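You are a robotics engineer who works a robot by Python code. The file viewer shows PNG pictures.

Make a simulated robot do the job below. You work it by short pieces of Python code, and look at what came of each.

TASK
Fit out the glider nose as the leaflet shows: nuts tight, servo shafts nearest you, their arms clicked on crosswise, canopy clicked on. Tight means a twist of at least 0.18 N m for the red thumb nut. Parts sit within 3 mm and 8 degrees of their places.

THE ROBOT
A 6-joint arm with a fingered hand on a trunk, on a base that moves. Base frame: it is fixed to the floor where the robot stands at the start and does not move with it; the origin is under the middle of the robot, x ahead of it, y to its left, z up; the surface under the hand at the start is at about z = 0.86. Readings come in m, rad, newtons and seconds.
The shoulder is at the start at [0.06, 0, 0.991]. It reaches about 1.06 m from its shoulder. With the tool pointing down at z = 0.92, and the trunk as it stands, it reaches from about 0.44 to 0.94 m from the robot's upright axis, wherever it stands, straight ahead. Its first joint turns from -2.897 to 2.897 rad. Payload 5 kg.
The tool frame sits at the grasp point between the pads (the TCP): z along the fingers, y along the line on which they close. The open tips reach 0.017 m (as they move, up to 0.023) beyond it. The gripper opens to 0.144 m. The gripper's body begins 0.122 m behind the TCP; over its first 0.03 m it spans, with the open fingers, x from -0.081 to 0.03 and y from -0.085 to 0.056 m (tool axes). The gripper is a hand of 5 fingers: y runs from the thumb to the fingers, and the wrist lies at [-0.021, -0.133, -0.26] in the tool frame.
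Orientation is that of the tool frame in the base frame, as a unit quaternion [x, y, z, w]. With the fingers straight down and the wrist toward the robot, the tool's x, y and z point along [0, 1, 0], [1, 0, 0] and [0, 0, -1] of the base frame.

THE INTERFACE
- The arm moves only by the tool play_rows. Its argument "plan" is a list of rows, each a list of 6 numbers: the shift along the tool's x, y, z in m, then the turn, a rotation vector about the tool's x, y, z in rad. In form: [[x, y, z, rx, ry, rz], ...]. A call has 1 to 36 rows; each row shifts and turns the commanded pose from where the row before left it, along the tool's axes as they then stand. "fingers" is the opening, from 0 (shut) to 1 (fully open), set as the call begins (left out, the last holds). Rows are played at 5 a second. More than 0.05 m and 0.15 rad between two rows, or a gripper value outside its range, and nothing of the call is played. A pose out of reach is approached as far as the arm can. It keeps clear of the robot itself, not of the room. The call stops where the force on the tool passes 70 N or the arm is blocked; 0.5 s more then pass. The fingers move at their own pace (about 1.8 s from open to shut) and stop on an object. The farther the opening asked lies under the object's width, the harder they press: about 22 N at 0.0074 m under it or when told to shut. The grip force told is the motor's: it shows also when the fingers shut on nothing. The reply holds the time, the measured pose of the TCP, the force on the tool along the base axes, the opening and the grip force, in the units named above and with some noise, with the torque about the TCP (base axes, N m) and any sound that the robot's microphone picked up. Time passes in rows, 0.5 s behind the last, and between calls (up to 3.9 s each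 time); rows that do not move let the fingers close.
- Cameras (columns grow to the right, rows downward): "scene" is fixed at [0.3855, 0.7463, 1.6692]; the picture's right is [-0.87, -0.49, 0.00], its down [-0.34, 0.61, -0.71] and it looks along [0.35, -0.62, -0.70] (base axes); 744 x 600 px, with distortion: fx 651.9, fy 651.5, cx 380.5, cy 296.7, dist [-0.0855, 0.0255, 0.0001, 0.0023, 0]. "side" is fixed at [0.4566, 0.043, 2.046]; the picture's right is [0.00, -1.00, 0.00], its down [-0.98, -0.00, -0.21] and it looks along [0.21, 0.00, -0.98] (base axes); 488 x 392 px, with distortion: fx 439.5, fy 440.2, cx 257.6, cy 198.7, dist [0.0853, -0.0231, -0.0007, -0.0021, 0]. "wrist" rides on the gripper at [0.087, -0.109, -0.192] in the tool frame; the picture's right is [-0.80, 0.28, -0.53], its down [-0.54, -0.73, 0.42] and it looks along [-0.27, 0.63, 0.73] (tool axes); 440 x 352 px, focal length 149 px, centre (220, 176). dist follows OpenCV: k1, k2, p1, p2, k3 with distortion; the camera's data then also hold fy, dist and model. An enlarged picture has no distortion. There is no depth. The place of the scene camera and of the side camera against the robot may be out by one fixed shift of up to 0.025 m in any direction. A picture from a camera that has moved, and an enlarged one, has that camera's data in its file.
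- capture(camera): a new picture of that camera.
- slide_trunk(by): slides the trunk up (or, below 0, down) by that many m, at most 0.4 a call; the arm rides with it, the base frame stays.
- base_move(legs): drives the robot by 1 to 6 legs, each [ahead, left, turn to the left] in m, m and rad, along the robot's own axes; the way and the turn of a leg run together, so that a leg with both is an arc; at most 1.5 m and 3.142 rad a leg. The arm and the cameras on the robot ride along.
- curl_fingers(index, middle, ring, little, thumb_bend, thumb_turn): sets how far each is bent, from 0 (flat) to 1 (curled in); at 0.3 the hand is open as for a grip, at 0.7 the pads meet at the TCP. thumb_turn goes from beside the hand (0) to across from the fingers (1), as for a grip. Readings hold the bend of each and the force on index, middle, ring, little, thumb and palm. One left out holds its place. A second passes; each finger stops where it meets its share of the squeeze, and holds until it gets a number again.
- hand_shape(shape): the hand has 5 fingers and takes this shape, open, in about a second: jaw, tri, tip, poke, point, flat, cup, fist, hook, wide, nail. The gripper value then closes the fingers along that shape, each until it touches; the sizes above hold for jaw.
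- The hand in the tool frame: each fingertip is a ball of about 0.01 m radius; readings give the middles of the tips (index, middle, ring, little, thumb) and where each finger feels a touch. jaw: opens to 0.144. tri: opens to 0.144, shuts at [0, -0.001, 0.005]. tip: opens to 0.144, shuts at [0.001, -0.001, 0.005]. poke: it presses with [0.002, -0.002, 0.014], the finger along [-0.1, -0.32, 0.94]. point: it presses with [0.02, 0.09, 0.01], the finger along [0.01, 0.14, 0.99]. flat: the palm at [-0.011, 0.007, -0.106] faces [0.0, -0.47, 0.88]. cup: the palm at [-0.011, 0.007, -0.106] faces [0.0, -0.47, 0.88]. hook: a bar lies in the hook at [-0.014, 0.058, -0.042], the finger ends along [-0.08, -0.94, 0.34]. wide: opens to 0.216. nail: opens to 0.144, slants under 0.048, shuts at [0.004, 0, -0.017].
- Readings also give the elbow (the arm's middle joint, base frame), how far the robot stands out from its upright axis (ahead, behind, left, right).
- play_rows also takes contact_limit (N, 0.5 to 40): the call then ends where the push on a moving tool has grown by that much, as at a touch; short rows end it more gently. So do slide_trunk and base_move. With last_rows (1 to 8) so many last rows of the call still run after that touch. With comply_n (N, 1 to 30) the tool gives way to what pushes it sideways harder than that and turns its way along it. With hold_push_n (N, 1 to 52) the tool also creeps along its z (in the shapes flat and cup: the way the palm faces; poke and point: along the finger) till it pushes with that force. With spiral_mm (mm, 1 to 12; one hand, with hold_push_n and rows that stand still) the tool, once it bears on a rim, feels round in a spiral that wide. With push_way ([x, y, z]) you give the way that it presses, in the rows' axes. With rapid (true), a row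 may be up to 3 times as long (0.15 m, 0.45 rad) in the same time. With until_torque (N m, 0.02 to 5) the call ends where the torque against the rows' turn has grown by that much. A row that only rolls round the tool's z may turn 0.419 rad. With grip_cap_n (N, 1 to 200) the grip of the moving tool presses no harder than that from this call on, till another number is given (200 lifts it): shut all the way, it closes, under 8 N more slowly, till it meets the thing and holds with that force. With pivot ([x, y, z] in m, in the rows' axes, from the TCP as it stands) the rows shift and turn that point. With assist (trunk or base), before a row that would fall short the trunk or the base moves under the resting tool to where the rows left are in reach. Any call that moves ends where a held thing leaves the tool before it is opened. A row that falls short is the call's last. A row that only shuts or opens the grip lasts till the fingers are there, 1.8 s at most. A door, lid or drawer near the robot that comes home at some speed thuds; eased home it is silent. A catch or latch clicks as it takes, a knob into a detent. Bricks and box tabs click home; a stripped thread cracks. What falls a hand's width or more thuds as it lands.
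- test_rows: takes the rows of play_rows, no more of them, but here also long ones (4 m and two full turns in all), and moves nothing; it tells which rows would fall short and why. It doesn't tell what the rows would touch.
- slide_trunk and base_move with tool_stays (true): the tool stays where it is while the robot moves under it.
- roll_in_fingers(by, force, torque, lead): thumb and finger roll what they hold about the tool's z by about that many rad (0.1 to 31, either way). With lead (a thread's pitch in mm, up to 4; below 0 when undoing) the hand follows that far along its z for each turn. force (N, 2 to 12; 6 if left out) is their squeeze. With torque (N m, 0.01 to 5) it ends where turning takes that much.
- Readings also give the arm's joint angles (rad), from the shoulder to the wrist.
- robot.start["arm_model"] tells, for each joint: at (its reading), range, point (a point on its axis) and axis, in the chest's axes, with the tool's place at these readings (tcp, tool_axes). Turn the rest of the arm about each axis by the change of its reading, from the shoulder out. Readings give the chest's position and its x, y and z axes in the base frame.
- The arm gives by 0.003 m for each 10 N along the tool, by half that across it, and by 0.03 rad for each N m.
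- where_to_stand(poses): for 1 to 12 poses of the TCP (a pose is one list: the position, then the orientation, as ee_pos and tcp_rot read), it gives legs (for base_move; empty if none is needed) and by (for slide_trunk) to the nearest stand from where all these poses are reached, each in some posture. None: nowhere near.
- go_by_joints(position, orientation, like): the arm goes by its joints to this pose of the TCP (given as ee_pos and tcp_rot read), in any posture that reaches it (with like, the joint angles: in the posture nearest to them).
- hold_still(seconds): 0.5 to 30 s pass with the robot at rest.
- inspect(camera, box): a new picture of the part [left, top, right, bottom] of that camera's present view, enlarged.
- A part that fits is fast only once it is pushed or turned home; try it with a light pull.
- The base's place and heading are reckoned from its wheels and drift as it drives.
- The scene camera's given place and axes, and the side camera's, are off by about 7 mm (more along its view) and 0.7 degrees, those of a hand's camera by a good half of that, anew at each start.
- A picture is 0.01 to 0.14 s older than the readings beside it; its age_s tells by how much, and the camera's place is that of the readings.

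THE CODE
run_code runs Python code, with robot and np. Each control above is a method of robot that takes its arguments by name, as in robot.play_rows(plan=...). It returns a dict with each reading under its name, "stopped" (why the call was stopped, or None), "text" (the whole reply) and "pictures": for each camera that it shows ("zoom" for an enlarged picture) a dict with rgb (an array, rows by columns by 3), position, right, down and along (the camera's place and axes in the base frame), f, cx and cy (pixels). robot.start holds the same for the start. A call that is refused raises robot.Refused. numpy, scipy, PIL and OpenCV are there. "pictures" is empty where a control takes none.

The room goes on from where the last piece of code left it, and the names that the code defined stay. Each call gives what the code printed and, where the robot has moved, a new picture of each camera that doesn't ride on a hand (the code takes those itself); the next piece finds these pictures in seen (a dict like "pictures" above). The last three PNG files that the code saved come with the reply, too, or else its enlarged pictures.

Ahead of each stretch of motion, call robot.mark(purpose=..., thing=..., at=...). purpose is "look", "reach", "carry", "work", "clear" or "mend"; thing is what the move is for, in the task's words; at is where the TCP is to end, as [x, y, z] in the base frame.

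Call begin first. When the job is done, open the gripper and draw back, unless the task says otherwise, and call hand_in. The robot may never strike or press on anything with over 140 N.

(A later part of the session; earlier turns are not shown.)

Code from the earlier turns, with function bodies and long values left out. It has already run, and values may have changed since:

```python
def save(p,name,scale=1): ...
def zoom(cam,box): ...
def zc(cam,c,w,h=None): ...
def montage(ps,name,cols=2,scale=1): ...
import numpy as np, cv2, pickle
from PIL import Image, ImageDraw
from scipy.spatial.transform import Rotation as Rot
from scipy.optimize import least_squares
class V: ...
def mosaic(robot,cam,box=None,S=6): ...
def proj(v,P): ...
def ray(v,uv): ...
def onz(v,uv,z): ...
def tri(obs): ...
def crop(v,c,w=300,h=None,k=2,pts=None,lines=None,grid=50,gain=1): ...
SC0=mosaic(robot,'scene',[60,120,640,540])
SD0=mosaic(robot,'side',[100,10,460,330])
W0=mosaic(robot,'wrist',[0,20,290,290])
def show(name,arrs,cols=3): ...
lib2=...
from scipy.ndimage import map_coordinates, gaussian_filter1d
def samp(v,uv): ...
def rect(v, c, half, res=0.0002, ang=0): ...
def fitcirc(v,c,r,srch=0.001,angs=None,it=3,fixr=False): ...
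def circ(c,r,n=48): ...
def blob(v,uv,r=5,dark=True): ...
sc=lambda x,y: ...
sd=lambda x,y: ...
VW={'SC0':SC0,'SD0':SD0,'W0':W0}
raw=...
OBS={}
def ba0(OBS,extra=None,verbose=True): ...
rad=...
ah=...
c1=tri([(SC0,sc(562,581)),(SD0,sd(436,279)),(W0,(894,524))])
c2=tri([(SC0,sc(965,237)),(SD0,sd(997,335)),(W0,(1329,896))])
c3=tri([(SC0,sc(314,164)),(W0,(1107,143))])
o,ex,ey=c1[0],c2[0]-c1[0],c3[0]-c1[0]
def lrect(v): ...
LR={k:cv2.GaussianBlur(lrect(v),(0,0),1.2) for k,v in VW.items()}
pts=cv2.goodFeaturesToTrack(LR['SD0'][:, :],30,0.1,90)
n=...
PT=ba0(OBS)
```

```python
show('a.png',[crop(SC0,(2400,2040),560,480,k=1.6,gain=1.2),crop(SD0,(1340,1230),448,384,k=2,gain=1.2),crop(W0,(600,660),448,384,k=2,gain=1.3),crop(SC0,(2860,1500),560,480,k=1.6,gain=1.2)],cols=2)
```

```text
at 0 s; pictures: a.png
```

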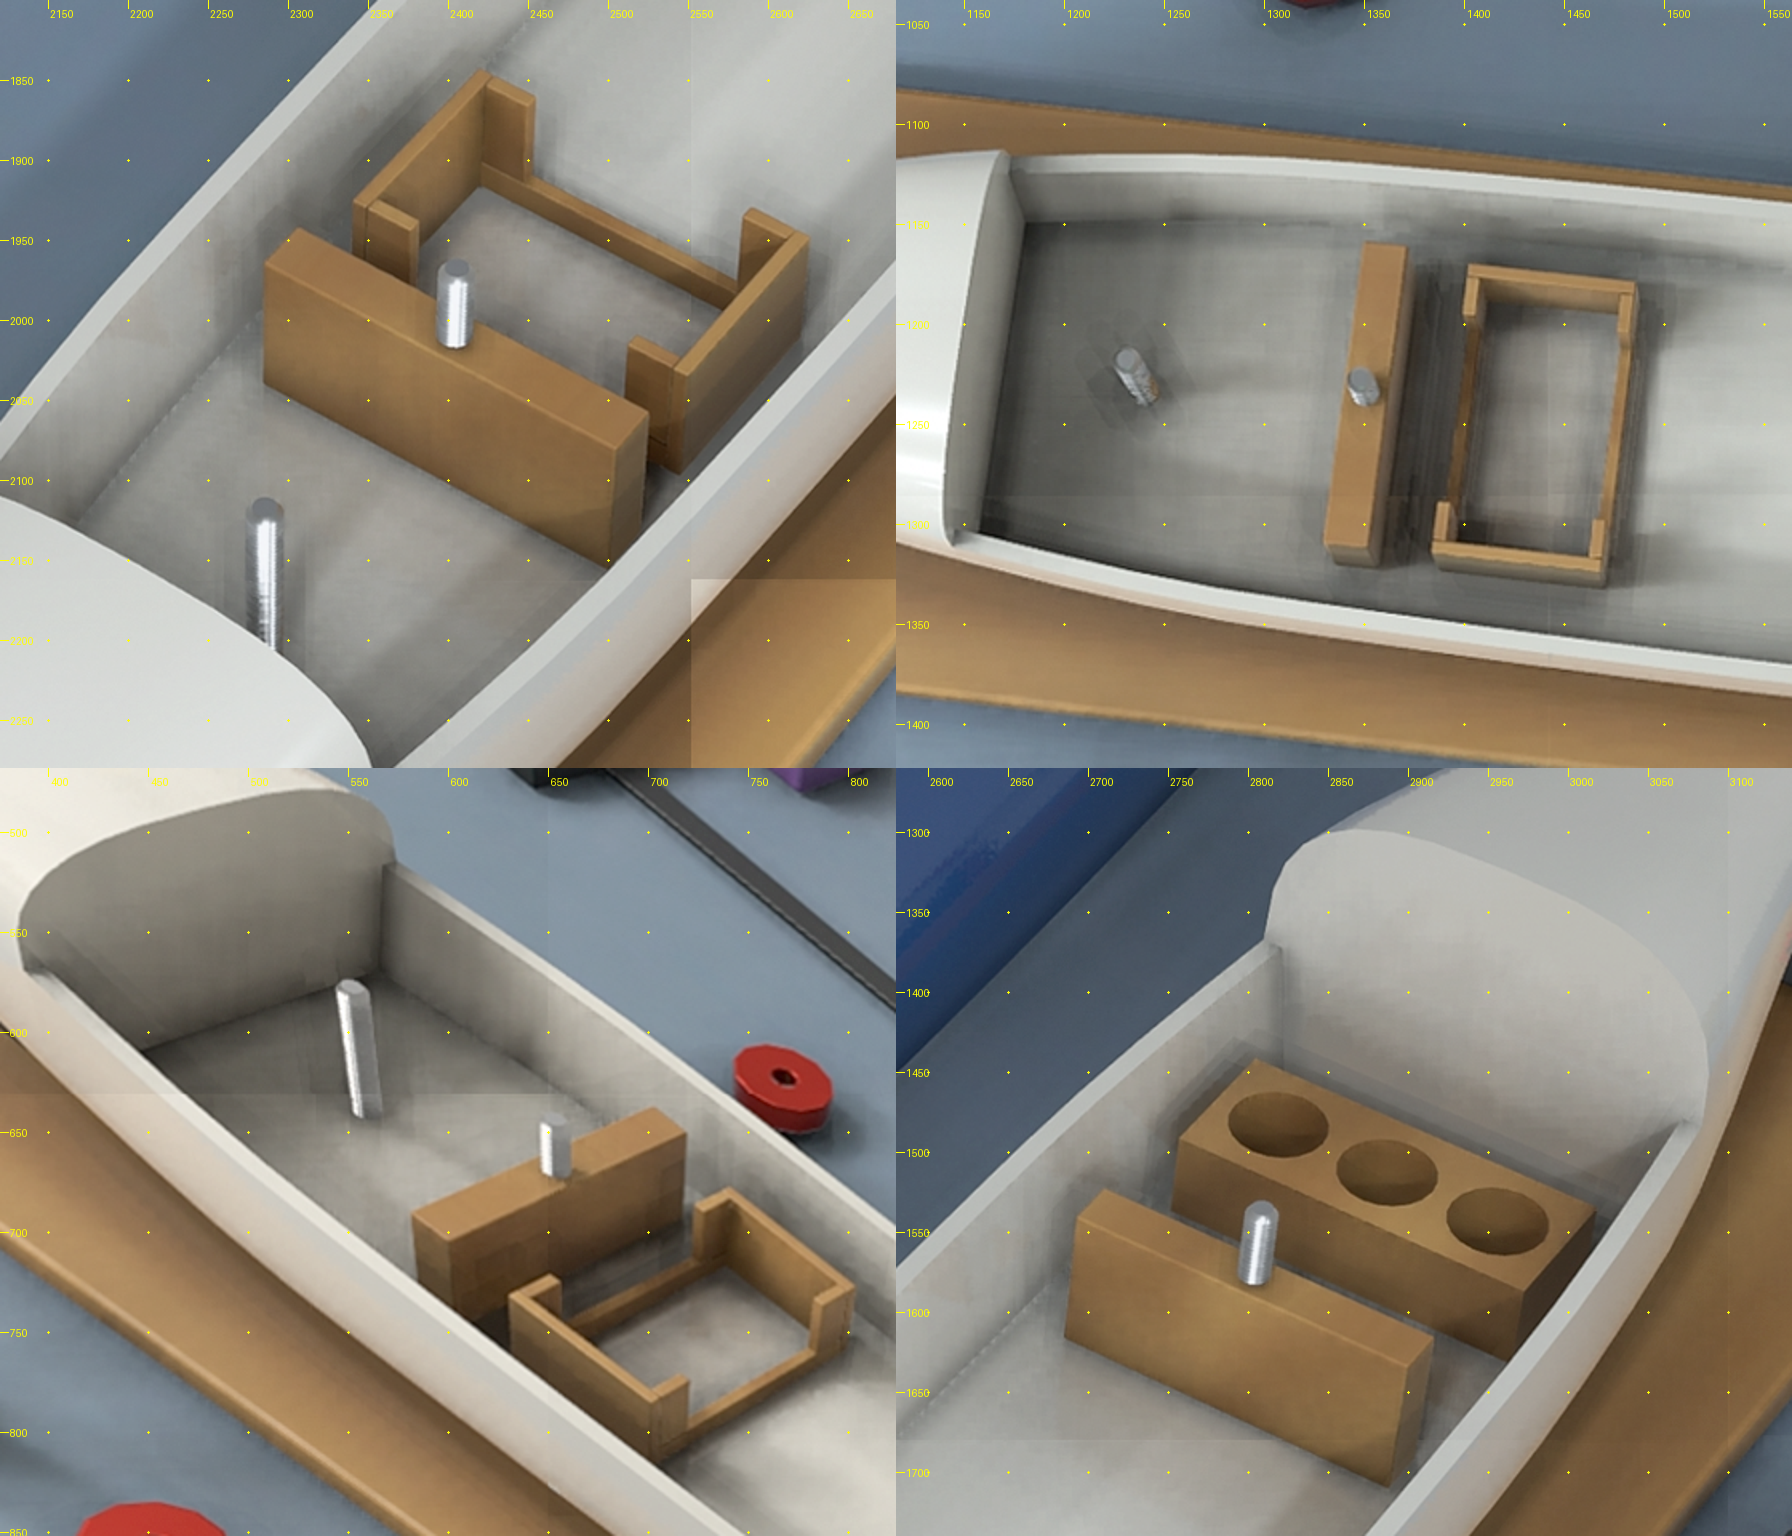

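```python
p1=lambda x,y:np.array([2120+x/1.6-.2,1800+y/1.6-.2]); p2=lambda x,y:np.array([1116+(x-896)/2-.25,1038+y/2-.25]); p3=lambda x,y:np.array([376+x/2-.25,468+(y-768)/2-.25]); p4=lambda x,y:np.array([2580+(x-896)/1.6-.2,1260+(y-768)/1.6-.2])
new={'stud0':{'SC0':p1(264.5,506),'SD0':p2(1127,358),'W0':p3(350,987)},
'stud1':{'SC0':p1(457,268),'SD0':p2(1360,378),'W0':p3(554,1119)},
'stud2':{'SC0':p4(1262,1208),'SD0':sd(776.5,654),'W0':np.array([1009.,925.])},
'f1_FL':{'SC0':p1(263,263),'SD0':p2(1365,240),'W0':p3(654,1107)},
'f1_FR':{'SC0':p1(299,228),'SD0':p2(1407,245),'W0':p3(686,1132)},
'f1_NL':{'SC0':p1(614,451),'SD0':p2(1324,544),'W0':p3(411,1215)},
'f1_NR':{'SC0':p1(649,412),'SD0':p2(1368,548),'W0':p3(447,1242)},
'f1_NLb':{'SC0':p1(608,569),'SD0':p2(1335,563)},
'bb_FL':{'SC0':p1(353,202),'SD0':p2(1468,263),'W0':p3(728,1187)},
'bb_FR':{'SC0':p1(483,68),'SD0':p2(1636,282),'W0':p3(854,1287)},
'bb_NL':{'SC0':p1(684,377),'SD0':p2(1432,555),'W0':p3(508,1295)},
'bb_NR':{'SC0':p1(809,237),'SD0':p2(1600,573),'W0':p3(650,1400)},
'rim_nF':{'SD0':p2(1009,170),'W0':p3(383,866)},
'floor_nF':{'SD0':p2(1025,222),'W0':p3(380,974)},
'rim_tF':{'SC0':p4(1281,950),'SD0':sd(905,609),'W0':np.array([1160.,988.])},
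}
H={}
for k,o in new.items():
    P,e=tri([(VW[v],uv) for v,uv in o.items()]); H[k]=P; print(k,P,e)
u=H['stud0']-PT['rack2']; yaw=np.arctan2(-u[0],u[1]); print('hull yaw',np.degrees(yaw))
def hf(P):
    d=np.asarray(P)-H['stud1']; return np.array([d[0]*np.cos(yaw)+d[1]*np.sin(yaw),-d[0]*np.sin(yaw)+d[1]*np.cos(yaw),P[2]])
for k in H: print(k,hf(H[k])*1000)
for k in ['rack1','rack2','rack3']: print(k,hf(PT[k])*1000)
for k,r0 in {'discL':.0222,'discM':.018,'discS':.014,'nutA':.013,'slugA':0.0085}.items():
    print(k,fitcirc(SD0,PT[k],r0,0.0015))
```

```text
stud0 [0.7006 0.1855 0.9213] [array([0.2, 0.5]), array([-0.3,  0.6]), array([ 1.1, -0.2])]
stud1 [0.6948 0.1332 0.9295] [array([-0.2, -0. ]), array([-0.2,  0.3]), array([0.4, 0. ])]
stud2 [ 0.672  -0.0708  0.929 ] [array([2.1, 2. ]), array([-0.7, -0.4]), array([ 1.4, -0.6])]
f1_FL [0.7297 0.1341 0.9127] [array([-0.3, -0.1]), array([-0.1,  0.3]), array([0.2, 0. ])]
f1_FR [0.7284 0.1247 0.9131] [array([-0.8, -0.5]), array([-0.2,  0.6]), array([0.2, 0.2])]
f1_NL [0.6613 0.1416 0.9124] [array([0.8, 0.5]), array([ 0.2, -0.6]), array([-0.2, -0.2])]
f1_NR [0.66  0.132 0.913] [array([0.4, 0.2]), array([-0.3,  0.1]), array([0.5, 0. ])]
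f1_NLb [0.6614 0.1417 0.8833] [array([-0.9, -0.3]), array([0.1, 0.6])]
bb_FL [0.7255 0.1112 0.908 ] [array([-0.6,  0.1]), array([0.1, 0.6]), array([ 0.3, -0.2])]
bb_FR [0.7211 0.0736 0.9084] [array([-0.8,  0. ]), array([-0.1,  0.9]), array([ 0.5, -0.1])]
bb_NL [0.66   0.1183 0.9078] [array([1.7, 0.3]), array([-0.4, -1.1]), array([-0.1,  0.2])]
bb_NR [0.6558 0.0811 0.9085] [array([ 0.7, -0.6]), array([-0.6, -0.7]), array([-0.1,  0.6])]
rim_nF [0.7455 0.2146 0.9123] [array([-0.4,  0.4]), array([0.6, 0.1])]
floor_nF [0.7411 0.2149 0.8812] [array([ 0.3, -0.3]), array([-0.4, -0.1])]
rim_tF [ 0.705 -0.157  0.914] [array([0.4, 1.6]), array([-3.4,  1. ]), array([3.4, 0.3])]
hull yaw -6.253826327959351
stud0 [  0.0594  52.6626 921.2853]
stud1 [  0.       0.     929.5364]
stud2 [  -0.45   -205.2601  929.0218]
f1_FL [ 34.6054   4.7485 912.6733]
f1_FR [ 34.2864  -4.737  913.1221]
f1_NL [-34.2736   4.7069 912.3606]
f1_NR [-34.4643  -4.95   913.0203]
f1_NLb [-34.1848   4.7781 883.2875]
bb_FL [ 32.8952 -18.488  907.9722]
bb_FR [ 32.5887 -56.3879 908.372 ]
bb_NL [-33.0346 -18.6259 907.8104]
bb_NR [-33.1067 -56.0691 908.5082]
rim_nF [ 41.5264  86.4359 912.251 ]
floor_nF [ 37.1039  86.3069 881.1812]
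rim_tF [  41.7312 -287.2987  913.9949]
rack1 [  23.3837 -256.6637  901.515 ]
rack2 [   0.0594 -256.6427  901.549 ]
rack3 [ -23.2765 -256.6701  901.5059]
discL (array([0.5919, 0.2865, 0.8563]), np.float64(0.02201394697032708), np.float64(0.12191462118448616))
discM (array([0.5935, 0.3627, 0.8563]), np.float64(0.01802538950500418), np.float64(0.07817273445169005))
discS (array([0.867 , 0.3402, 0.8563]), np.float64(0.014058502030930464), np.float64(0.0979170623596615))
nutA (array([0.5827, 0.1401, 0.8607]), np.float64(0.012855149269236345), np.float64(0.1607365678523451))
slugA (array([0.5848, 0.1966, 0.8938]), np.float64(0.00850537615618828), np.float64(0.1669411225684036))
at 0 s; pictures: none, as the robot has not moved
```

```python
new={'tab_NR':{'SC0':sc(1682,313),'W0':np.array([1345.,1612.])},
'tab_FR':{'SC0':sc(935,27),'SD0':sd(1317,130)},
'tab_FL':{'SC0':sc(18,692),'SD0':sd(175,17)},
'boom':{'SC0':sc(1412,198),'SD0':sd(1185,700)},
'lf_TL':{'SC0':sc(266,120),'W0':np.array([1104.,112.])},
'lf_BL':{'SC0':sc(557,599),'SD0':sd(425,285)},
}
for k,o in new.items():
    P,e=tri([(VW[v],uv) for v,uv in o.items()]); H[k]=P; print(k,P,e,hf(P))
for p in [(1296,805),(1307,400),(1015,948),(30,832)]: print(p,onz(SD0,sd(*p),0.848),hf(onz(SD0,sd(*p),0.848)))
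print(hf(PT['nutC']),hf(PT['servoR']))
SD1=mosaic(robot,'side',[400,0,488,392]); SD1.pos=SD0.pos; SD1.R=SD0.R
SC1=mosaic(robot,'scene',[330,0,744,480]); SC1.pos=SC0.pos; SC1.R=SC0.R
Image.fromarray(SD0.rgb[300:2000,2000:2760]).resize((456,1020)).save('a.png')
Image.fromarray(SC1.rgb[0:2900,2000:4464]).resize((821,967),Image.LANCZOS).save('b.png')
```

```text
tab_NR [ 0.4662 -0.4198  0.8453] [array([-1.3, -0.9]), array([-0.5,  1. ])] [-0.167  -0.5746  0.8453]
tab_FR [ 1.0857 -0.4891  0.8467] [array([-2.4, -1.1]), array([0.5, 2.1])] [ 0.4564 -0.576   0.8467]
tab_FL [1.178  0.3717 0.8475] [array([2.4, 0.9]), array([-0.6, -1.2])] [0.4544 0.2898 0.8475]
boom [ 0.6427 -0.3357  0.9288] [array([-0.8, -0.2]), array([0.1, 0.6])] [-0.0008 -0.4717  0.9288]
lf_TL [1.1101 0.1595 1.1057] [array([10. , 37.3]), array([ 11.9, -12. ])] [0.4099 0.0714 1.1057]
lf_BL [0.9584 0.1743 0.8546] [array([1.5, 0.6]), array([-0.3, -0.9])] [0.2576 0.0696 0.8546]
(1296, 805) [ 0.5831 -0.4336  0.848 ] [-0.0493 -0.5756  0.848 ]
(1307, 400) [ 0.8747 -0.4642  0.848 ] [ 0.2439 -0.5742  0.848 ]
(1015, 948) [ 0.4857 -0.2368  0.848 ] [-0.1676 -0.3905  0.848 ]
(30, 832) [0.5597 0.4358 0.848 ] [-0.1673  0.2861  0.848 ]
[ 0.0694 -0.537   0.8608] [-0.0072 -0.524   0.8926]
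at 0 s; pictures: a.png, b.png
```

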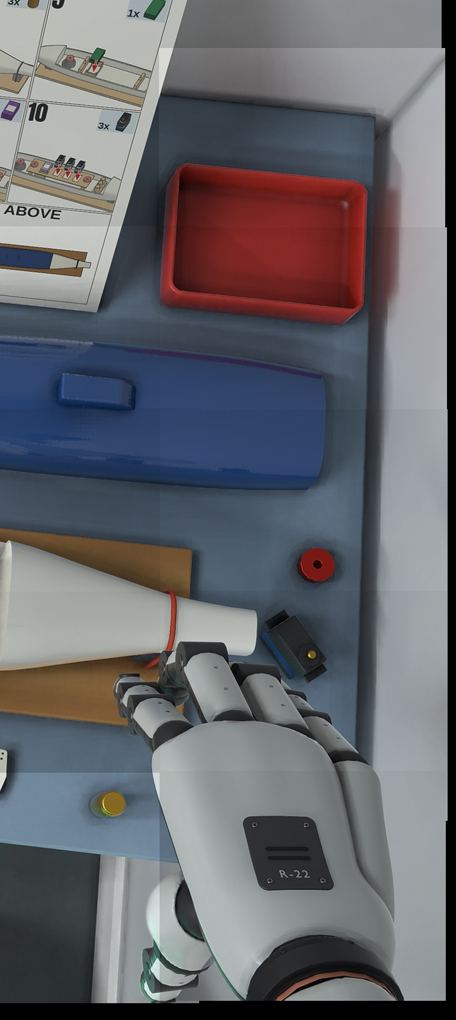

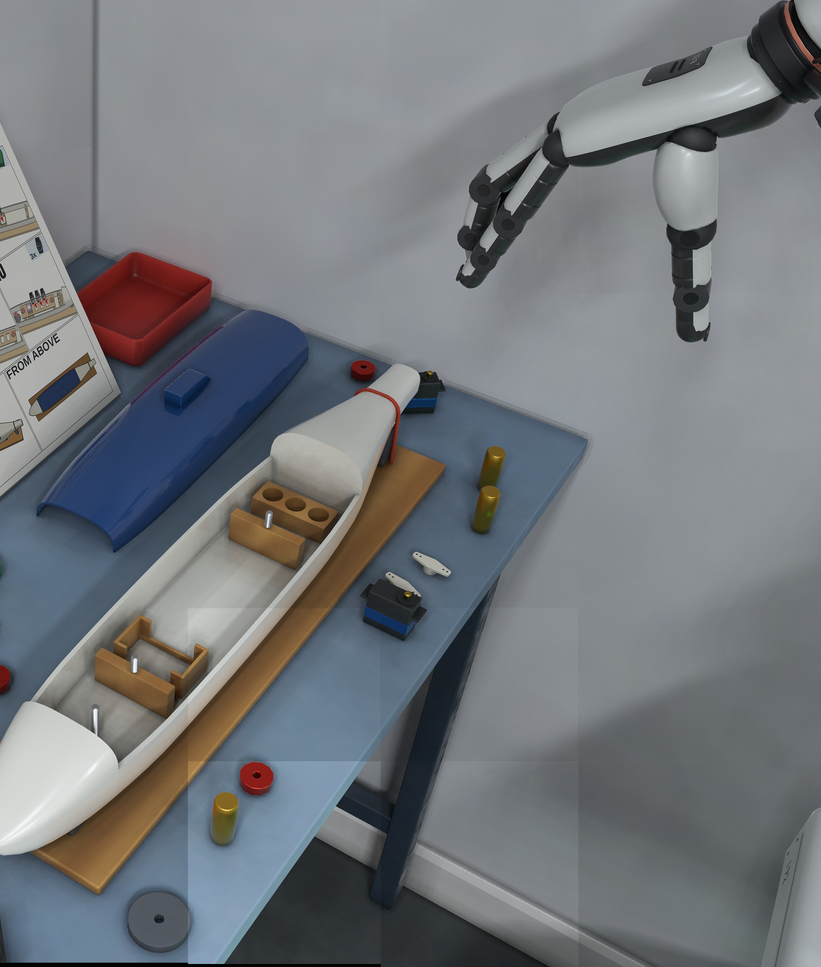

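```python
show('a.png',[crop(SC1,(2290,600),500,500,k=1,gain=0.7),crop(SD0,(2650,500),250,250,k=2,gain=0.8),crop(SC1,(3400,2600),500,500,k=1)])
am=robot.start['arm_model']
J=[0,1,3,4,5,6]
AX=np.array(am['axis'])[J]; AX/=np.linalg.norm(AX,axis=1,keepdims=True); PO=np.array(am['point'])[J]; Q0=np.array(am['at'])[J]; RG=np.array(am['range'])[J]
T0=np.array(am['tcp']); RT0=np.array(am['tool_axes']).T
def fk(q):
    R=np.eye(3); t=np.zeros(3); pts=[]
    for i in range(6):
        pts.append(R@PO[i]+t)
        Ri=Rot.from_rotvec(AX[i]*(q[i]-Q0[i])).as_matrix()
        t=t+R@(PO[i]-Ri@PO[i]); R=R@Ri
    return R@T0+t,R@RT0,np.array(pts)
RD=np.array([[0,1,0],[1,0,0],[0,0,-1.]])
def Rz(a): return Rot.from_rotvec([0,0,np.radians(a)]).as_matrix()
def RY(yaw,lean=0,pitch=0):
    # yaw about the vertical; lean about tool y; pitch about tool x (degrees)
    return Rz(yaw)@RD@Rot.from_rotvec([0,np.radians(lean),0]).as_matrix()@Rot.from_rotvec([np.radians(pitch),0,0]).as_matrix()
def ik(p,R,chest,q0=None,head=0):
    pc=Rz(-head)@(np.asarray(p)-chest); Rc=Rz(-head)@R
    def f(q):
        a,b,_=fk(q); return np.r_[a-pc,0.2*Rot.from_matrix(Rc.T@b).as_rotvec()]
    o=least_squares(f,np.clip(Q0 if q0 is None else q0,RG[:,0]+1e-3,RG[:,1]-1e-3),bounds=(RG[:,0],RG[:,1]))
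    return o.x,np.linalg.norm(o.fun)
tg={'discL':((.592,.286,.86),-6),'discM':((.594,.363,.86),-6),'discS':((.867,.34,.86),-6),'stud0':((.70,.186,.90),-6),'stud0h':((.70,.186,.98),-6),'nutA':((.583,.14,.86),-6),'nutC':((.705,-.408,.86),-6),
'slugB':((.521,-.234,.89),-6),'rack':((.667,-.122,.93),-6),'batt':((.9,.06,.86),-25),'box':((.69,.096,.9),-96),'box2':((.69,.096,.9),84),'pad':((1.02,.23,.86),-15),'rec':((.96,.25,.86),-3),'rec2':((.96,.25,.86),87),'tray':((.965,.345,.86),84),'servoM':((.55,-.073,.89),-3),'servoM2':((.55,-.073,.89),87),'arm3':((.543,-.157,.86),-14),'arm3b':((.543,-.157,.86),76),'canopy':((.83,-.24,.9),-6)}
for st in [(0,0,.991),(0.18,0.15,.991),(0.18,0.2,1.1)]:
    print(st)
    for k,(p,y) in tg.items():
        q,e=ik(p,RY(y),np.array(st)); print('  ',k,q.round(2),round(e,3))
```

```text
(0, 0, 0.991)
   discL [-0.61  0.26  1.93 -0.96  0.69  1.13] 0.0
   discM [-0.73  0.38  1.75 -0.98  0.81  1.15] 0.0
   discS [-0.46  1.15  0.47 -0.71  1.17  0.37] 0.0
   stud0 [-0.34  0.34  1.71 -0.68  0.65  0.64] 0.0
   stud0h [-0.34  0.27  1.59 -0.62  0.84  0.45] 0.0
   nutA [-0.33  0.07  2.17 -0.83  0.46  0.91] 0.0
   nutC [ 0.68  0.72  1.23  0.31  0.82 -1.11] 0.0
   slugB [ 0.64  0.01  2.15  0.53  0.59 -1.2 ] 0.0
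   rack [ 0.27  0.18  1.83  0.06  0.57 -0.46] 0.0
   batt [-0.14  0.94  0.85 -0.71  0.99  0.52] 0.0
   box [-0.35  0.71  1.14 -1.21  1.97  1.46] 0.0
   box2 [ 0.06  0.62  1.28  0.23  1.53 -2.19] 0.0
   pad [-0.28  1.35  0.21 -0.66  0.95  0.45] 0.062
   rec [-0.3   1.32  0.21 -0.55  1.07  0.14] 0.026
   rec2 [-0.13  1.33  0.21  0.3   1.32 -1.84] 0.092
   tray [-0.24  1.34  0.21  0.35  1.15 -1.67] 0.101
   servoM [ 0.24 -0.1   2.26  0.22  0.41 -0.56] 0.0
   servoM2 [ 0.39  0.37  1.69  0.12  1.64 -2.62] 0.0
   arm3 [ 0.39 -0.02  2.26  0.26  0.31 -0.53] 0.0
   arm3b [ 0.55  0.43  1.68  0.17  1.57 -2.6 ] 0.0
   canopy [ 0.37  0.77  1.04  0.02  0.84 -0.62] 0.0
(0.18, 0.15, 0.991)
   discL [-0.53 -0.37  2.57 -0.91  0.65  1.04] 0.007
   discM [-0.75 -0.24  2.48 -1.06  0.74  1.32] 0.0
   discS [-0.36  0.35  1.79 -0.76  0.56  0.79] 0.0
   stud0 [-0.09 -0.23  2.36 -0.42  0.45  0.33] 0.0
   stud0h [-0.09 -0.32  2.23 -0.39  0.7   0.14] 0.0
   nutA [ 0.08 -0.43  2.57 -0.17  0.56 -0.1 ] 0.029
   nutC [ 1.04  0.71  1.24  0.39  1.05 -1.57] 0.0
   slugB [ 1.21  0.04  2.11  0.54  0.99 -1.88] 0.0
   rack [ 0.76 -0.05  2.1   0.45  0.76 -1.29] 0.0
   batt [ 0.1   0.37  1.76 -0.62  0.5   0.6 ] 0.0
   box [-0.18  0.11  2.   -1.1   1.55  1.66] 0.0
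   box2 [ 0.39  0.23  1.85  0.17  1.58 -2.57] 0.0
   pad [-0.14  0.7   1.25 -0.61  0.73  0.49] 0.0
   rec [-0.15  0.53  1.53 -0.4   0.54  0.26] 0.0
   rec2 [ 0.05  1.03  0.68  0.11  1.75 -2.19] 0.0
   tray [-0.08  1.03  0.68  0.17  1.61 -1.99] 0.0
   servoM [ 0.93 -0.31  2.45  0.57  0.83 -1.63] 0.0
   servoM2 [ 0.81  0.2   1.92 -0.13  1.81 -3.  ] 0.009
   arm3 [ 1.05 -0.12  2.37  0.7   0.7  -1.66] 0.0
   arm3b [ 0.98  0.36  1.78 -0.1   1.78 -3.  ] 0.003
   canopy [ 0.72  0.52  1.44  0.34  0.83 -1.17] 0.0
(0.18, 0.2, 1.1)
   discL [-0.35 -0.03  2.57 -1.13  0.38  1.32] 0.037
   discM [-0.62  0.01  2.57 -1.43  0.5   1.79] 0.016
   discS [-0.26  0.49  1.9  -1.09  0.3   1.22] 0.0
   stud0 [ 0.06 -0.    2.47 -0.6   0.05  0.61] 0.0
   stud0h [ 0.07 -0.18  2.4  -0.17  0.33  0.03] 0.0
   nutA [ 0.32 -0.04  2.57  0.66  0.25 -0.98] 0.044
   nutC [ 1.08  0.97  1.06  0.46  0.99 -1.66] 0.0
   slugB [ 1.25  0.34  2.05  0.76  0.84 -2.11] 0.0
   rack [ 0.84  0.21  2.1   0.8   0.6  -1.67] 0.0
   batt [ 0.19  0.56  1.79 -0.8   0.25  0.86] 0.0
   box [-0.07  0.27  2.11 -1.09  1.22  1.9 ] 0.0
   box2 [ 0.48  0.43  1.87  0.24  1.41 -2.7 ] 0.0
   pad [-0.07  0.81  1.34 -0.63  0.48  0.62] 0.0
   rec [-0.06  0.66  1.61 -0.36  0.27  0.31] 0.0
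   rec2 [ 0.11  1.14  0.75  0.18  1.62 -2.3 ] 0.0
   tray [-0.01  1.11  0.81  0.27  1.45 -2.11] 0.0
   servoM [ 1.02  0.05  2.44  0.99  0.66 -2.12] 0.0
   servoM2 [ 0.87  0.45  1.87 -0.07  1.58 -3.  ] 0.015
   arm3 [ 1.12  0.23  2.31  1.14  0.58 -2.16] 0.0
   arm3b [ 1.02  0.62  1.68 -0.04  1.59 -3.  ] 0.008
   canopy [ 0.78  0.73  1.37  0.51  0.72 -1.35] 0.0
at 0 s; pictures: a.png
```

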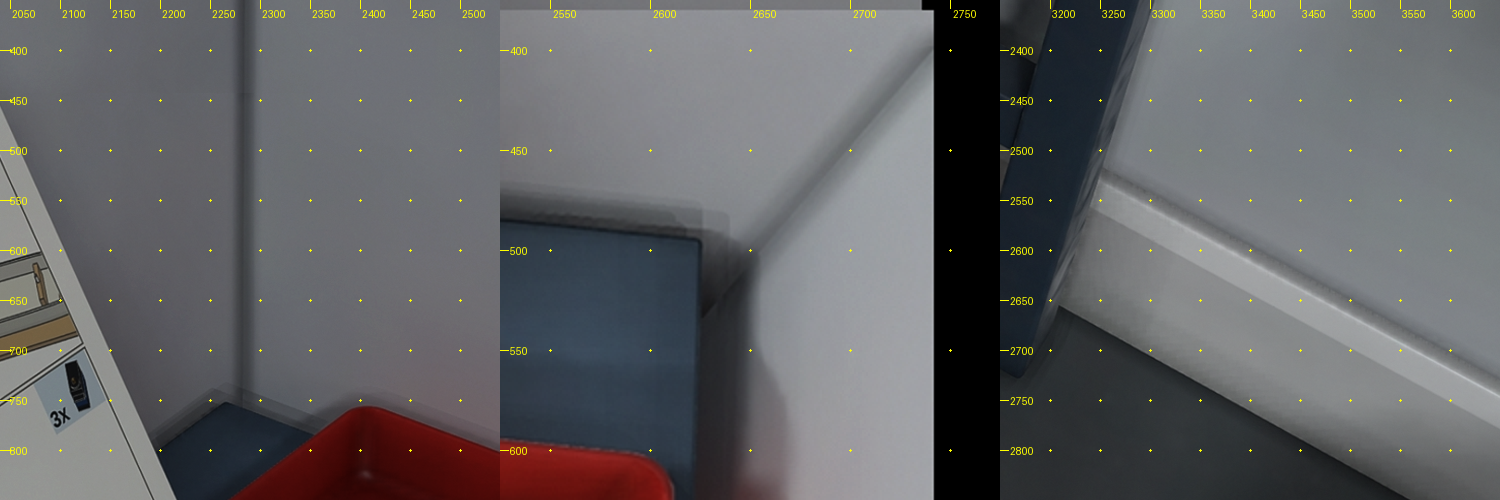

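```python
for uv in [(3210,2657),(3565,2850)]: print(hf(onz(SC1,uv,0.0)))
def f(x):
    P=np.array([[x[0],x[1],z] for z in np.linspace(0.7,1.3,200)])
    r=[]
    for v,uv in [(SC1,(2286,400)),(SC1,(2283,700)),(SD0,(2660,493)),(SD0,(2720,422))]:
        r.append(np.linalg.norm(proj(v,P)-uv,axis=1).min())
    return r
def f(x):
    r=[]
    for v,uv in [(SC1,(2286,400)),(SC1,(2283,700)),(SD0,(2660,493)),(SD0,(2720,422))]:
        a,b=proj(v,[[x[0],x[1],0.8],[x[0],x[1],1.1]]); d=(b-a)/np.linalg.norm(b-a); r.append(d[0]*(uv[1]-a[1])-d[1]*(uv[0]-a[0]))
    return r
o=least_squares(f,[1.09,-0.52]); print(o.x,o.fun,hf(np.r_[o.x,0]))
for st in [(0.12,0.05,.991),(0.13,0.08,.991),(0.13,0.08,.95),(0.15,0.05,.93),(0.12,0.12,1.02)]:
    print(st,[(k,round(e,3)) for k,(p,y) in tg.items() for q,e in [ik(p,RY(y),np.array(st))] if e>1e-4])
```

```text
[-0.1274 -0.5633  0.    ]
[-0.3115 -0.5654  0.    ]
[ 1.0878 -0.5054] [ 0.6507 -0.69    0.4932 -0.4673] [ 0.4602 -0.592   0.    ]
(0.12, 0.05, 0.991) [('rec2', np.float64(0.022)), ('tray', np.float64(0.029))]
(0.13, 0.08, 0.991) [('nutA', np.float64(0.002)), ('rec2', np.float64(0.016)), ('tray', np.float64(0.02))]
(0.13, 0.08, 0.95) [('rec2', np.float64(0.02)), ('tray', np.float64(0.024))]
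(0.15, 0.05, 0.93) [('rec2', np.float64(0.013)), ('tray', np.float64(0.019))]
(0.12, 0.12, 1.02) [('nutA', np.float64(0.006)), ('rec2', np.float64(0.019)), ('tray', np.float64(0.02))]
at 0 s; pictures: none, as the robot has not moved
```

```python
tg2={'discL':((.592,.286,.84),-6,0),'discM':((.594,.363,.84),-6,0),'stud0':((.70,.186,.89),-6,0),'stud0h':((.70,.186,1.0),-6,0),'nutA':((.583,.14,.84),-6,0),'slugA':((.584,.197,.88),-6,0),'nutC':((.705,-.408,.84),-6,-20),'nutC2':((.705,-.408,.84),-50,0),
'slugB':((.521,-.234,.88),-6,0),'pad':((1.02,.23,.84),-15,0),'tray':((.965,.345,.85),84,0),'trayl':((.965,.345,.85),84,-10),'trayr':((1.03,.337,.84),-6,0),'servoM':((.55,-.073,.88),-3,0),'servoM2':((.55,-.073,.88),-93,0),'servoM3':((.55,-.073,.88),87,0),'arm3':((.543,-.157,.84),-14,0),'arm3b':((.543,-.157,.84),76,0),'arm2':((.556,-.118,.84),-23,0)}
for st in [(0.12,0.0,.991),(0.14,0.0,.991),(0.16,0.0,.991),(0.16,0.05,.991),(0.17,0.1,.991)]:
    print(st,[(k,float(round(e,3)),float(q[2].round(2))) for k,(p,y,l) in tg2.items() for q,e in [ik(p,RY(y,l),np.array(st))] if e>1e-4 or q[2]>2.48 or q[2]<0.5])
print(RY(0,-20)[:,2])
```

```text
(0.12, 0.0, 0.991) [('nutA', 0.0, 2.5), ('tray', 0.034, 0.21), ('trayl', 0.011, 0.21), ('trayr', 0.016, 0.21), ('servoM', 0.003, 2.57), ('arm3', 0.003, 2.57), ('arm2', 0.009, 2.57)]
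(0.14, 0.0, 0.991) [('nutA', 0.0, 2.55), ('tray', 0.023, 0.21), ('trayl', 0.0, 0.27), ('trayr', 0.006, 0.21), ('servoM', 0.012, 2.57), ('arm3', 0.011, 2.57), ('arm2', 0.018, 2.57)]
(0.16, 0.0, 0.991) [('nutA', 0.006, 2.57), ('tray', 0.013, 0.21), ('servoM', 0.021, 2.57), ('arm3', 0.02, 2.57), ('arm2', 0.028, 2.57)]
(0.16, 0.05, 0.991) [('nutA', 0.017, 2.57), ('slugA', 0.0, 2.54), ('tray', 0.006, 0.21), ('servoM', 0.009, 2.57), ('arm3', 0.002, 2.57), ('arm2', 0.016, 2.57)]
(0.17, 0.1, 0.991) [('discL', 0.0, 2.53), ('nutA', 0.029, 2.57), ('slugA', 0.01, 2.57), ('tray', 0.0, 0.49), ('servoM', 0.0, 2.55), ('arm3', 0.0, 2.49), ('arm2', 0.004, 2.57)]
[ 0.     -0.342  -0.9397]
at 0 s; pictures: none, as the robot has not moved
```

```python
lib3='''
from scipy.spatial.transform import Slerp
from scipy.ndimage import uniform_filter1d
class S: pass
LOG=[]
def upd(r,sync=False,quiet=False):
    S.r=r; S.p=np.array(r['ee_pos']); S.R=Rot.from_quat(r['tcp_rot']).as_matrix(); S.q=np.array(r['joint angles'])[J]
    S.tips=np.array(r['fingertips']); S.chest=np.array(r['chest position'])
    if sync: S.cp=S.p.copy(); S.cR=S.R.copy()
    LOG.append(({k:v for k,v in r.items() if k!='pictures'},S.cp.copy(),S.cR.copy()))
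    if not quiet:
        ex=[l for l in r['text'].split('\\n') if l.split(':')[0] not in ('t','ee_pos','tcp_rot','ft_force','ft_torque','grip_width','gripper_force','shape','bend','finger forces','fingertips','joint angles','elbow','trunk travel left (down, up)','robot x, y, heading','stands out','chest position','chest axes')]
        print('t',r['t'],'p',S.p,'err mm',((S.p-S.cp)*1000).round(1),'rot',(Rot.from_matrix(S.R@S.cR.T).as_rotvec()*1000).round(0),'F',r['ft_force'],'T',r['ft_torque'],'w',r['grip_width'],'g',r['gripper_force'],'ff',r['finger forces'],'stop',r['stopped'],ex)
    return r
def torows(poses,p=None,R=None):
    p=S.cp if p is None else p; R=S.cR if R is None else R; rows=[]
    for a,B in poses:
        rows.append([float(x) for x in np.r_[R.T@(a-p),Rot.from_matrix(R.T@B).as_rotvec()]]); p,R=a,B
    return rows
def path(wps,v=0.04,w=0.13,blend=0.03,v0=0.012,v1=0.008,acc=0.012):
    ps=[S.cp]+[np.array(x[0],float) for x in wps]; Rs=[S.cR]
    for x in wps: Rs.append(Rs[-1] if len(x)<2 or x[1] is None else x[1])
    L=[max(np.linalg.norm(ps[i+1]-ps[i]),np.linalg.norm(Rot.from_matrix(Rs[i].T@Rs[i+1]).as_rotvec())*v/w,1e-6) for i in range(len(wps))]
    s=np.r_[0,np.cumsum(L)]; T=s[-1]; ps=np.array(ps); sl=Slerp(s,Rot.from_matrix(Rs))
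    def at(u):
        b=min(blend,u*0.9,(T-u)*0.9); uu=np.clip(u+np.linspace(-b,b,15),0,T)
        return np.array([np.interp(uu,s,ps[:,k]).mean() for k in range(3)]),sl(uu).mean().as_matrix()
    for n in range(1,200):
        st=np.minimum(v,np.minimum(v0+acc*np.arange(n),v1+acc*np.arange(n)[::-1]))
        if st.sum()>=T: break
    u=np.cumsum(st)*T/st.sum(); u[-1]=T
    return [at(x) for x in u]
def play(poses,width=None,sync=False,quiet=False,**kw):
    if width is not None: kw['fingers']=float(np.clip(width/0.144,0,1))
    while len(poses):
        ch,poses=poses[:36],poses[36:]
        r=robot.play_rows(plan=torows(ch),**kw)
        S.cp,S.cR=ch[-1][0].copy(),ch[-1][1].copy()
        if r['stopped']: upd(r,True,quiet); return r
        upd(r,sync,quiet)
    return r
def go(wps,width=None,v=0.04,w=0.13,blend=0.03,v0=0.012,v1=0.008,acc=0.012,**kw):
    return play(path(wps,v,w,blend,v0,v1,acc),width,**kw)
def still(n=1): return [(S.cp.copy(),S.cR.copy())]*n
def line(d,n): return [(S.cp+np.array(d,float)*(i+1)/n,S.cR.copy()) for i in range(n)]
def mark(purpose,thing,at): robot.mark(purpose=purpose,thing=thing,at=[float(x) for x in at])
def up(p,dz): return np.array(p,float)+[0,0,dz]
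'''
open('lib3.py','w').write(lib3); exec(lib3)
upd(robot.start,True); S.cR=RD.copy()
W0.tp,W0.tR=S.p.copy(),S.R.copy()
YH=np.degrees(yaw)
hov=np.array([0.592,0.286,0.925])
mark('reach','large nose weight disc',hov)
upd(robot.hand_shape(shape='nail')); print(S.tips)
P=path([((0.57,0.2,1.06),RY(YH)),((0.592,0.286,1.0),),(hov,)])
print(len(P),robot.test_rows(plan=torows(P))['text'])
play(P,width=0.054); print(S.tips,S.r['bend'])
```

```text
t 0.0 p [ 0.4874 -0.198   1.1357] err mm [0. 0. 0.] rot [0. 0. 0.] F [0.5, -0.4, 0.6] T [0.02, -0.03, 0.02] w 0.1436 g 0.1 ff [0.1, 0.1, 0.0, 0.0, 0.0, 0.0] stop None []
t 0.9 p [ 0.4873 -0.1981  1.1359] err mm [-0.1 -0.1  0.2] rot [ 0.  0. -3.] F [-1.2, 0.5, 0.5] T [0.01, -0.01, -0.01] w 0.1399 g 0.0 ff [0.1, 0.0, 0.1, 0.0, 0.1, 0.0] stop None []
[[-0.0002  0.0759  0.0057]
 [-0.0132 -0.0054 -0.0596]
 [-0.0359 -0.0098 -0.0762]
 [-0.0513 -0.013  -0.0799]
 [-0.0007 -0.0827  0.0029]]
18 every row is in reach
fingertips at the last pose, as now bent (base frame): [[0.667, 0.277, 0.92], [0.585, 0.273, 0.986], [0.577, 0.251, 1.002], [0.572, 0.235, 1.006], [0.509, 0.294, 0.923]]
t 5.7 p [0.5926 0.2854 0.9264] err mm [ 0.6 -0.6  1.4] rot [ 1. -1. -4.] F [-0.7, 1.1, 0.1] T [-0.03, 0.0, -0.02] w 0.0538 g 0.0 ff [0.1, 0.0, 0.0, 0.0, 0.1, 0.1] stop None ["joints allow a turn about the tool's z of: [1.92, -0.349]"]
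[[ 0.0007  0.0376 -0.0101]
 [-0.013  -0.0047 -0.067 ]
 [-0.0357 -0.0093 -0.0797]
 [-0.0518 -0.012  -0.0886]
 [ 0.001  -0.0388 -0.0122]] [0.61, 0.93, 0.95, 0.96, 0.48, 1.0]
at 6 s; pictures: scene, side
```

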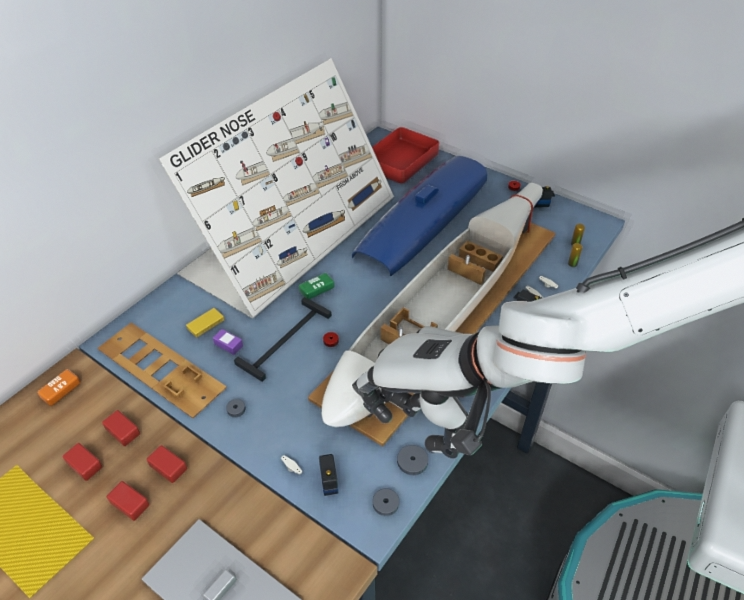

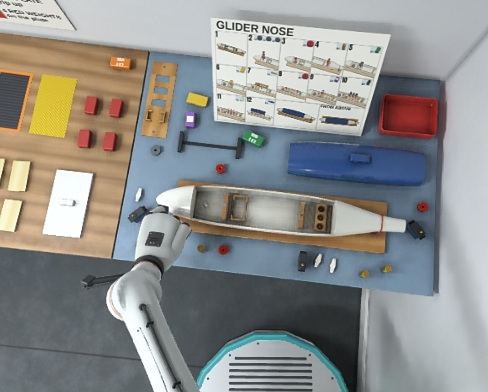

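```python
def fixed(cam,box):
    v=mosaic(robot,cam,box); b=SC0 if cam=='scene' else SD0; v.pos=b.pos; v.R=b.R; return v
def wr(box=None):
    v=mosaic(robot,'wrist',box); v.tp,v.tR=S.p.copy(),S.R.copy(); v.cp,v.cR=S.cp.copy(),S.cR.copy(); return v
W1=wr([0,0,440,352]); VW['W1']=W1
print(W1.tR.T@(W1.pos0-W1.tp),W0.tR.T@(W0.pos0-W0.tp)); print(W1.tR.T@W1.R0); print(W0.tR.T@W0.R0)
SCa=fixed('scene',[340,320,500,490])
Image.fromarray(W1.rgb).resize((1320,1056),Image.LANCZOS).save('a.png')
tipsW=S.p+S.tips@S.R.T
show('b.png',[crop(SCa,(2500,2450),900,k=1,grid=100,pts=proj(SCa,tipsW),gain=1.3)],1)
```

```text
[ 0.0878 -0.1093 -0.1923] [ 0.086  -0.1096 -0.191 ]
[[-0.7952 -0.5446 -0.2666]
 [ 0.2856 -0.7242  0.6276]
 [-0.5349  0.4229  0.7314]]
[[-0.7954 -0.5437 -0.2679]
 [ 0.2848 -0.7254  0.6267]
 [-0.535   0.4222  0.7318]]
at 6 s; pictures: a.png, b.png
```

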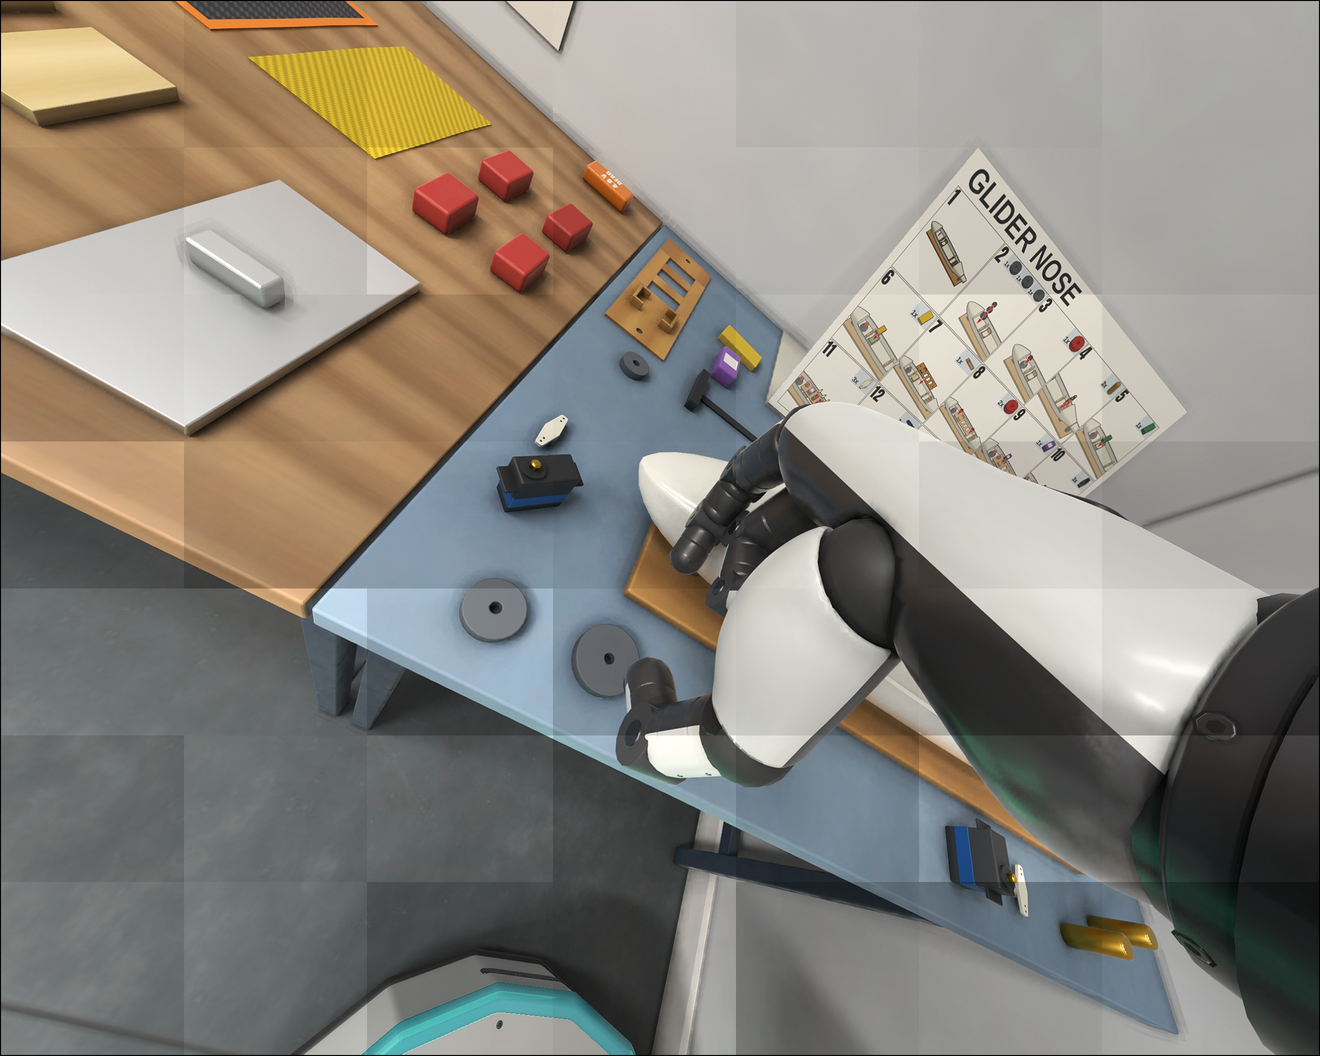

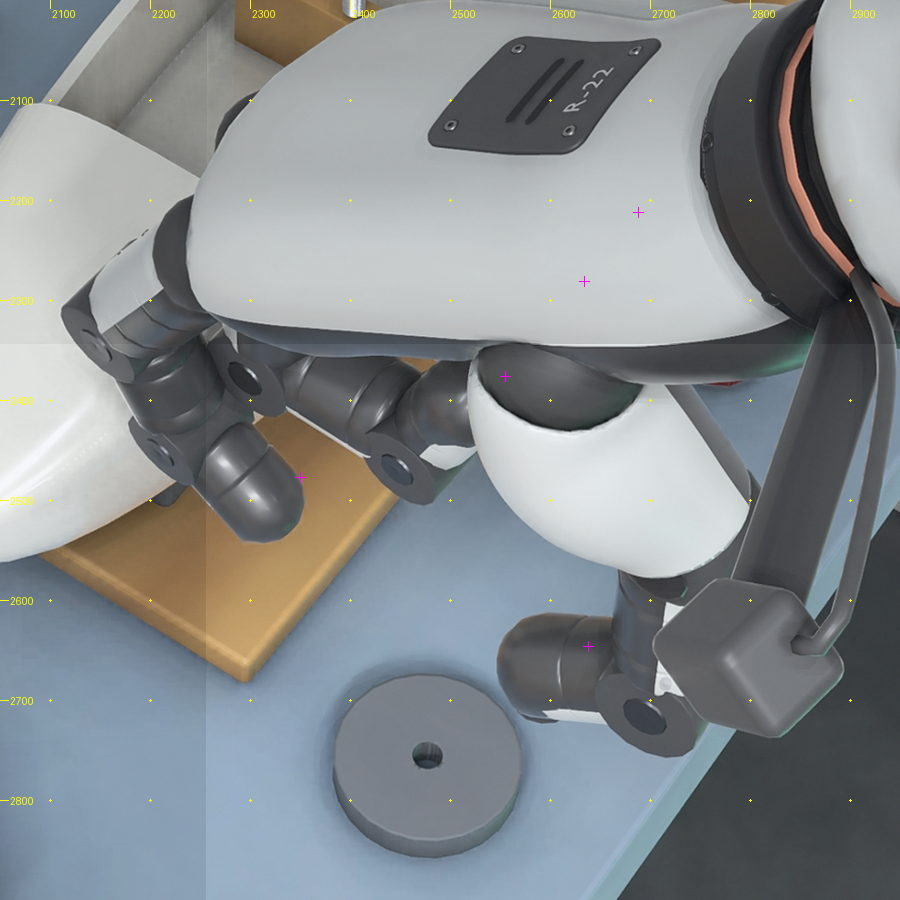

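```python
W1.pos=W1.pos0.copy(); W1.R=W1.R0.copy()
def pnp(v,ob,prior=1):
    ks=list(ob); P=np.array([PT[k] for k in ks]); U=np.array([ob[k] for k in ks],float)
    def f(x):
        v.pos=v.pos0+x[:3]; v.R=Rot.from_rotvec(x[3:]).as_matrix()@v.R0
        return np.r_[(proj(v,P)-U).ravel(),prior*x[:3]/0.02,prior*x[3:]/0.03]
    o=least_squares(f,np.zeros(6),loss='soft_l1',x_scale=0.001); f(o.x); return o.x,np.abs(o.fun[:-6]).max()
print(pnp(W1,{'discL':(1217,1317),'discM':(990,1215),'servoL':(1073,929),'discS':(1267,729),'trayH1':(1278,661),'servoM':(2028,1756),'slugB':(2254,1894)}))
def warp_match(src,v,P,n=(0,0,1),half=0.006,res=0.0002,srch=0.003):
    n=np.array(n,float); n/=np.linalg.norm(n); a=np.cross(n,[0,1,0.]); a/=np.linalg.norm(a); b=np.cross(n,a)
    def R_(view,h):
        g=np.arange(-int(round(h/res)),int(round(h/res))+1)*res; A,B=np.meshgrid(g,g)
        return cv2.GaussianBlur(samp(view,proj(view,P+A[...,None]*a+B[...,None]*b)).mean(2).astype(np.float32),(0,0),1.0)
    T=R_(src,half); I=R_(v,half+srch); m=cv2.matchTemplate(I,T,cv2.TM_CCOEFF_NORMED); j,i=np.unravel_index(m.argmax(),m.shape); c=(m.shape[0]-1)/2
    if min(i,j)==0 or max(i,j)==m.shape[0]-1: return None,0
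    dx=(m[j,i-1]-m[j,i+1])/(2*(m[j,i-1]-2*m[j,i]+m[j,i+1])); dy=(m[j-1,i]-m[j+1,i])/(2*(m[j-1,i]-2*m[j,i]+m[j+1,i]))
    return proj(v,P+a*(i+dx-c)*res+b*(j+dy-c)*res),m.max()
LN=np.cross(ex,ey)
def findall(v,keys=None,thr=0.85,srch=0.003):
    ob={}
    for k in keys or PT:
        uv=proj(v,PT[k])
        if not(20<uv[0]<v.rgb.shape[1]-20 and 20<uv[1]<v.rgb.shape[0]-20): continue
        if k.startswith('L_'): q,s=warp_match(SD0,v,PT[k],LN,0.009,0.0004,srch+0.002)
        elif k.startswith('arm'): q,s=warp_match(SD0,v,PT[k],half=0.0024,res=0.00015,srch=0.0018)
        elif k.startswith('disc'): q,s=warp_match(SD0,v,PT[k],half=0.007,srch=srch)
        elif k.startswith('nut'): q,s=warp_match(SD0,v,PT[k],half=0.007,srch=srch)
        elif k.startswith('rack'): q,s=warp_match(SD0,v,PT[k],half=0.011,srch=srch)
        else: continue
        if s>thr: ob[k]=q
    return ob
ob=findall(W1); print(list(ob)); print(pnp(W1,ob))
ob=findall(W1); print(list(ob)); print(pnp(W1,ob))
ob['servoM']=np.array([2028,1756.]); ob['servoL']=np.array([1073,929.])
for k in ['discL','discM']: ob[k]=proj(W1,fitcirc(W1,PT[k],0.0036,0.0008)[0])
for k in ob: OBS[k]['W1']=ob[k]
show('a.png',[crop(W1,proj(W1,PT[k]),120,k=3,grid=20,pts=[proj(W1,PT[j]) for j in PT]) for k in ['servoM','slugB','arm1b','discL']],4)
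```

```text
(array([ 0.0012,  0.0065, -0.0045,  0.0012, -0.0007,  0.0023]), np.float64(4.669186037103827))
['discL', 'discM', 'discS', 'arm3a', 'arm3d', 'arm1a', 'arm1b', 'arm1c', 'arm1d', 'arm3b', 'arm3c', 'L_0', 'L_1', 'L_2', 'L_3', 'L_4', 'L_7', 'L_8', 'L_13', 'L_14', 'L_15', 'L_18', 'L_19']
(array([ 0.0019,  0.0069, -0.0047,  0.0006,  0.0019,  0.0014]), np.float64(0.4508711431694792))
['discL', 'discM', 'discS', 'arm3a', 'arm3d', 'arm1a', 'arm1b', 'arm1c', 'arm1d', 'arm3b', 'arm3c', 'L_0', 'L_1', 'L_2', 'L_3', 'L_4', 'L_7', 'L_8', 'L_13', 'L_14', 'L_15', 'L_18', 'L_19']
(array([ 0.0019,  0.0069, -0.0047,  0.0006,  0.0019,  0.0015]), np.float64(0.45863222609932564))
at 6 s; pictures: a.png
```

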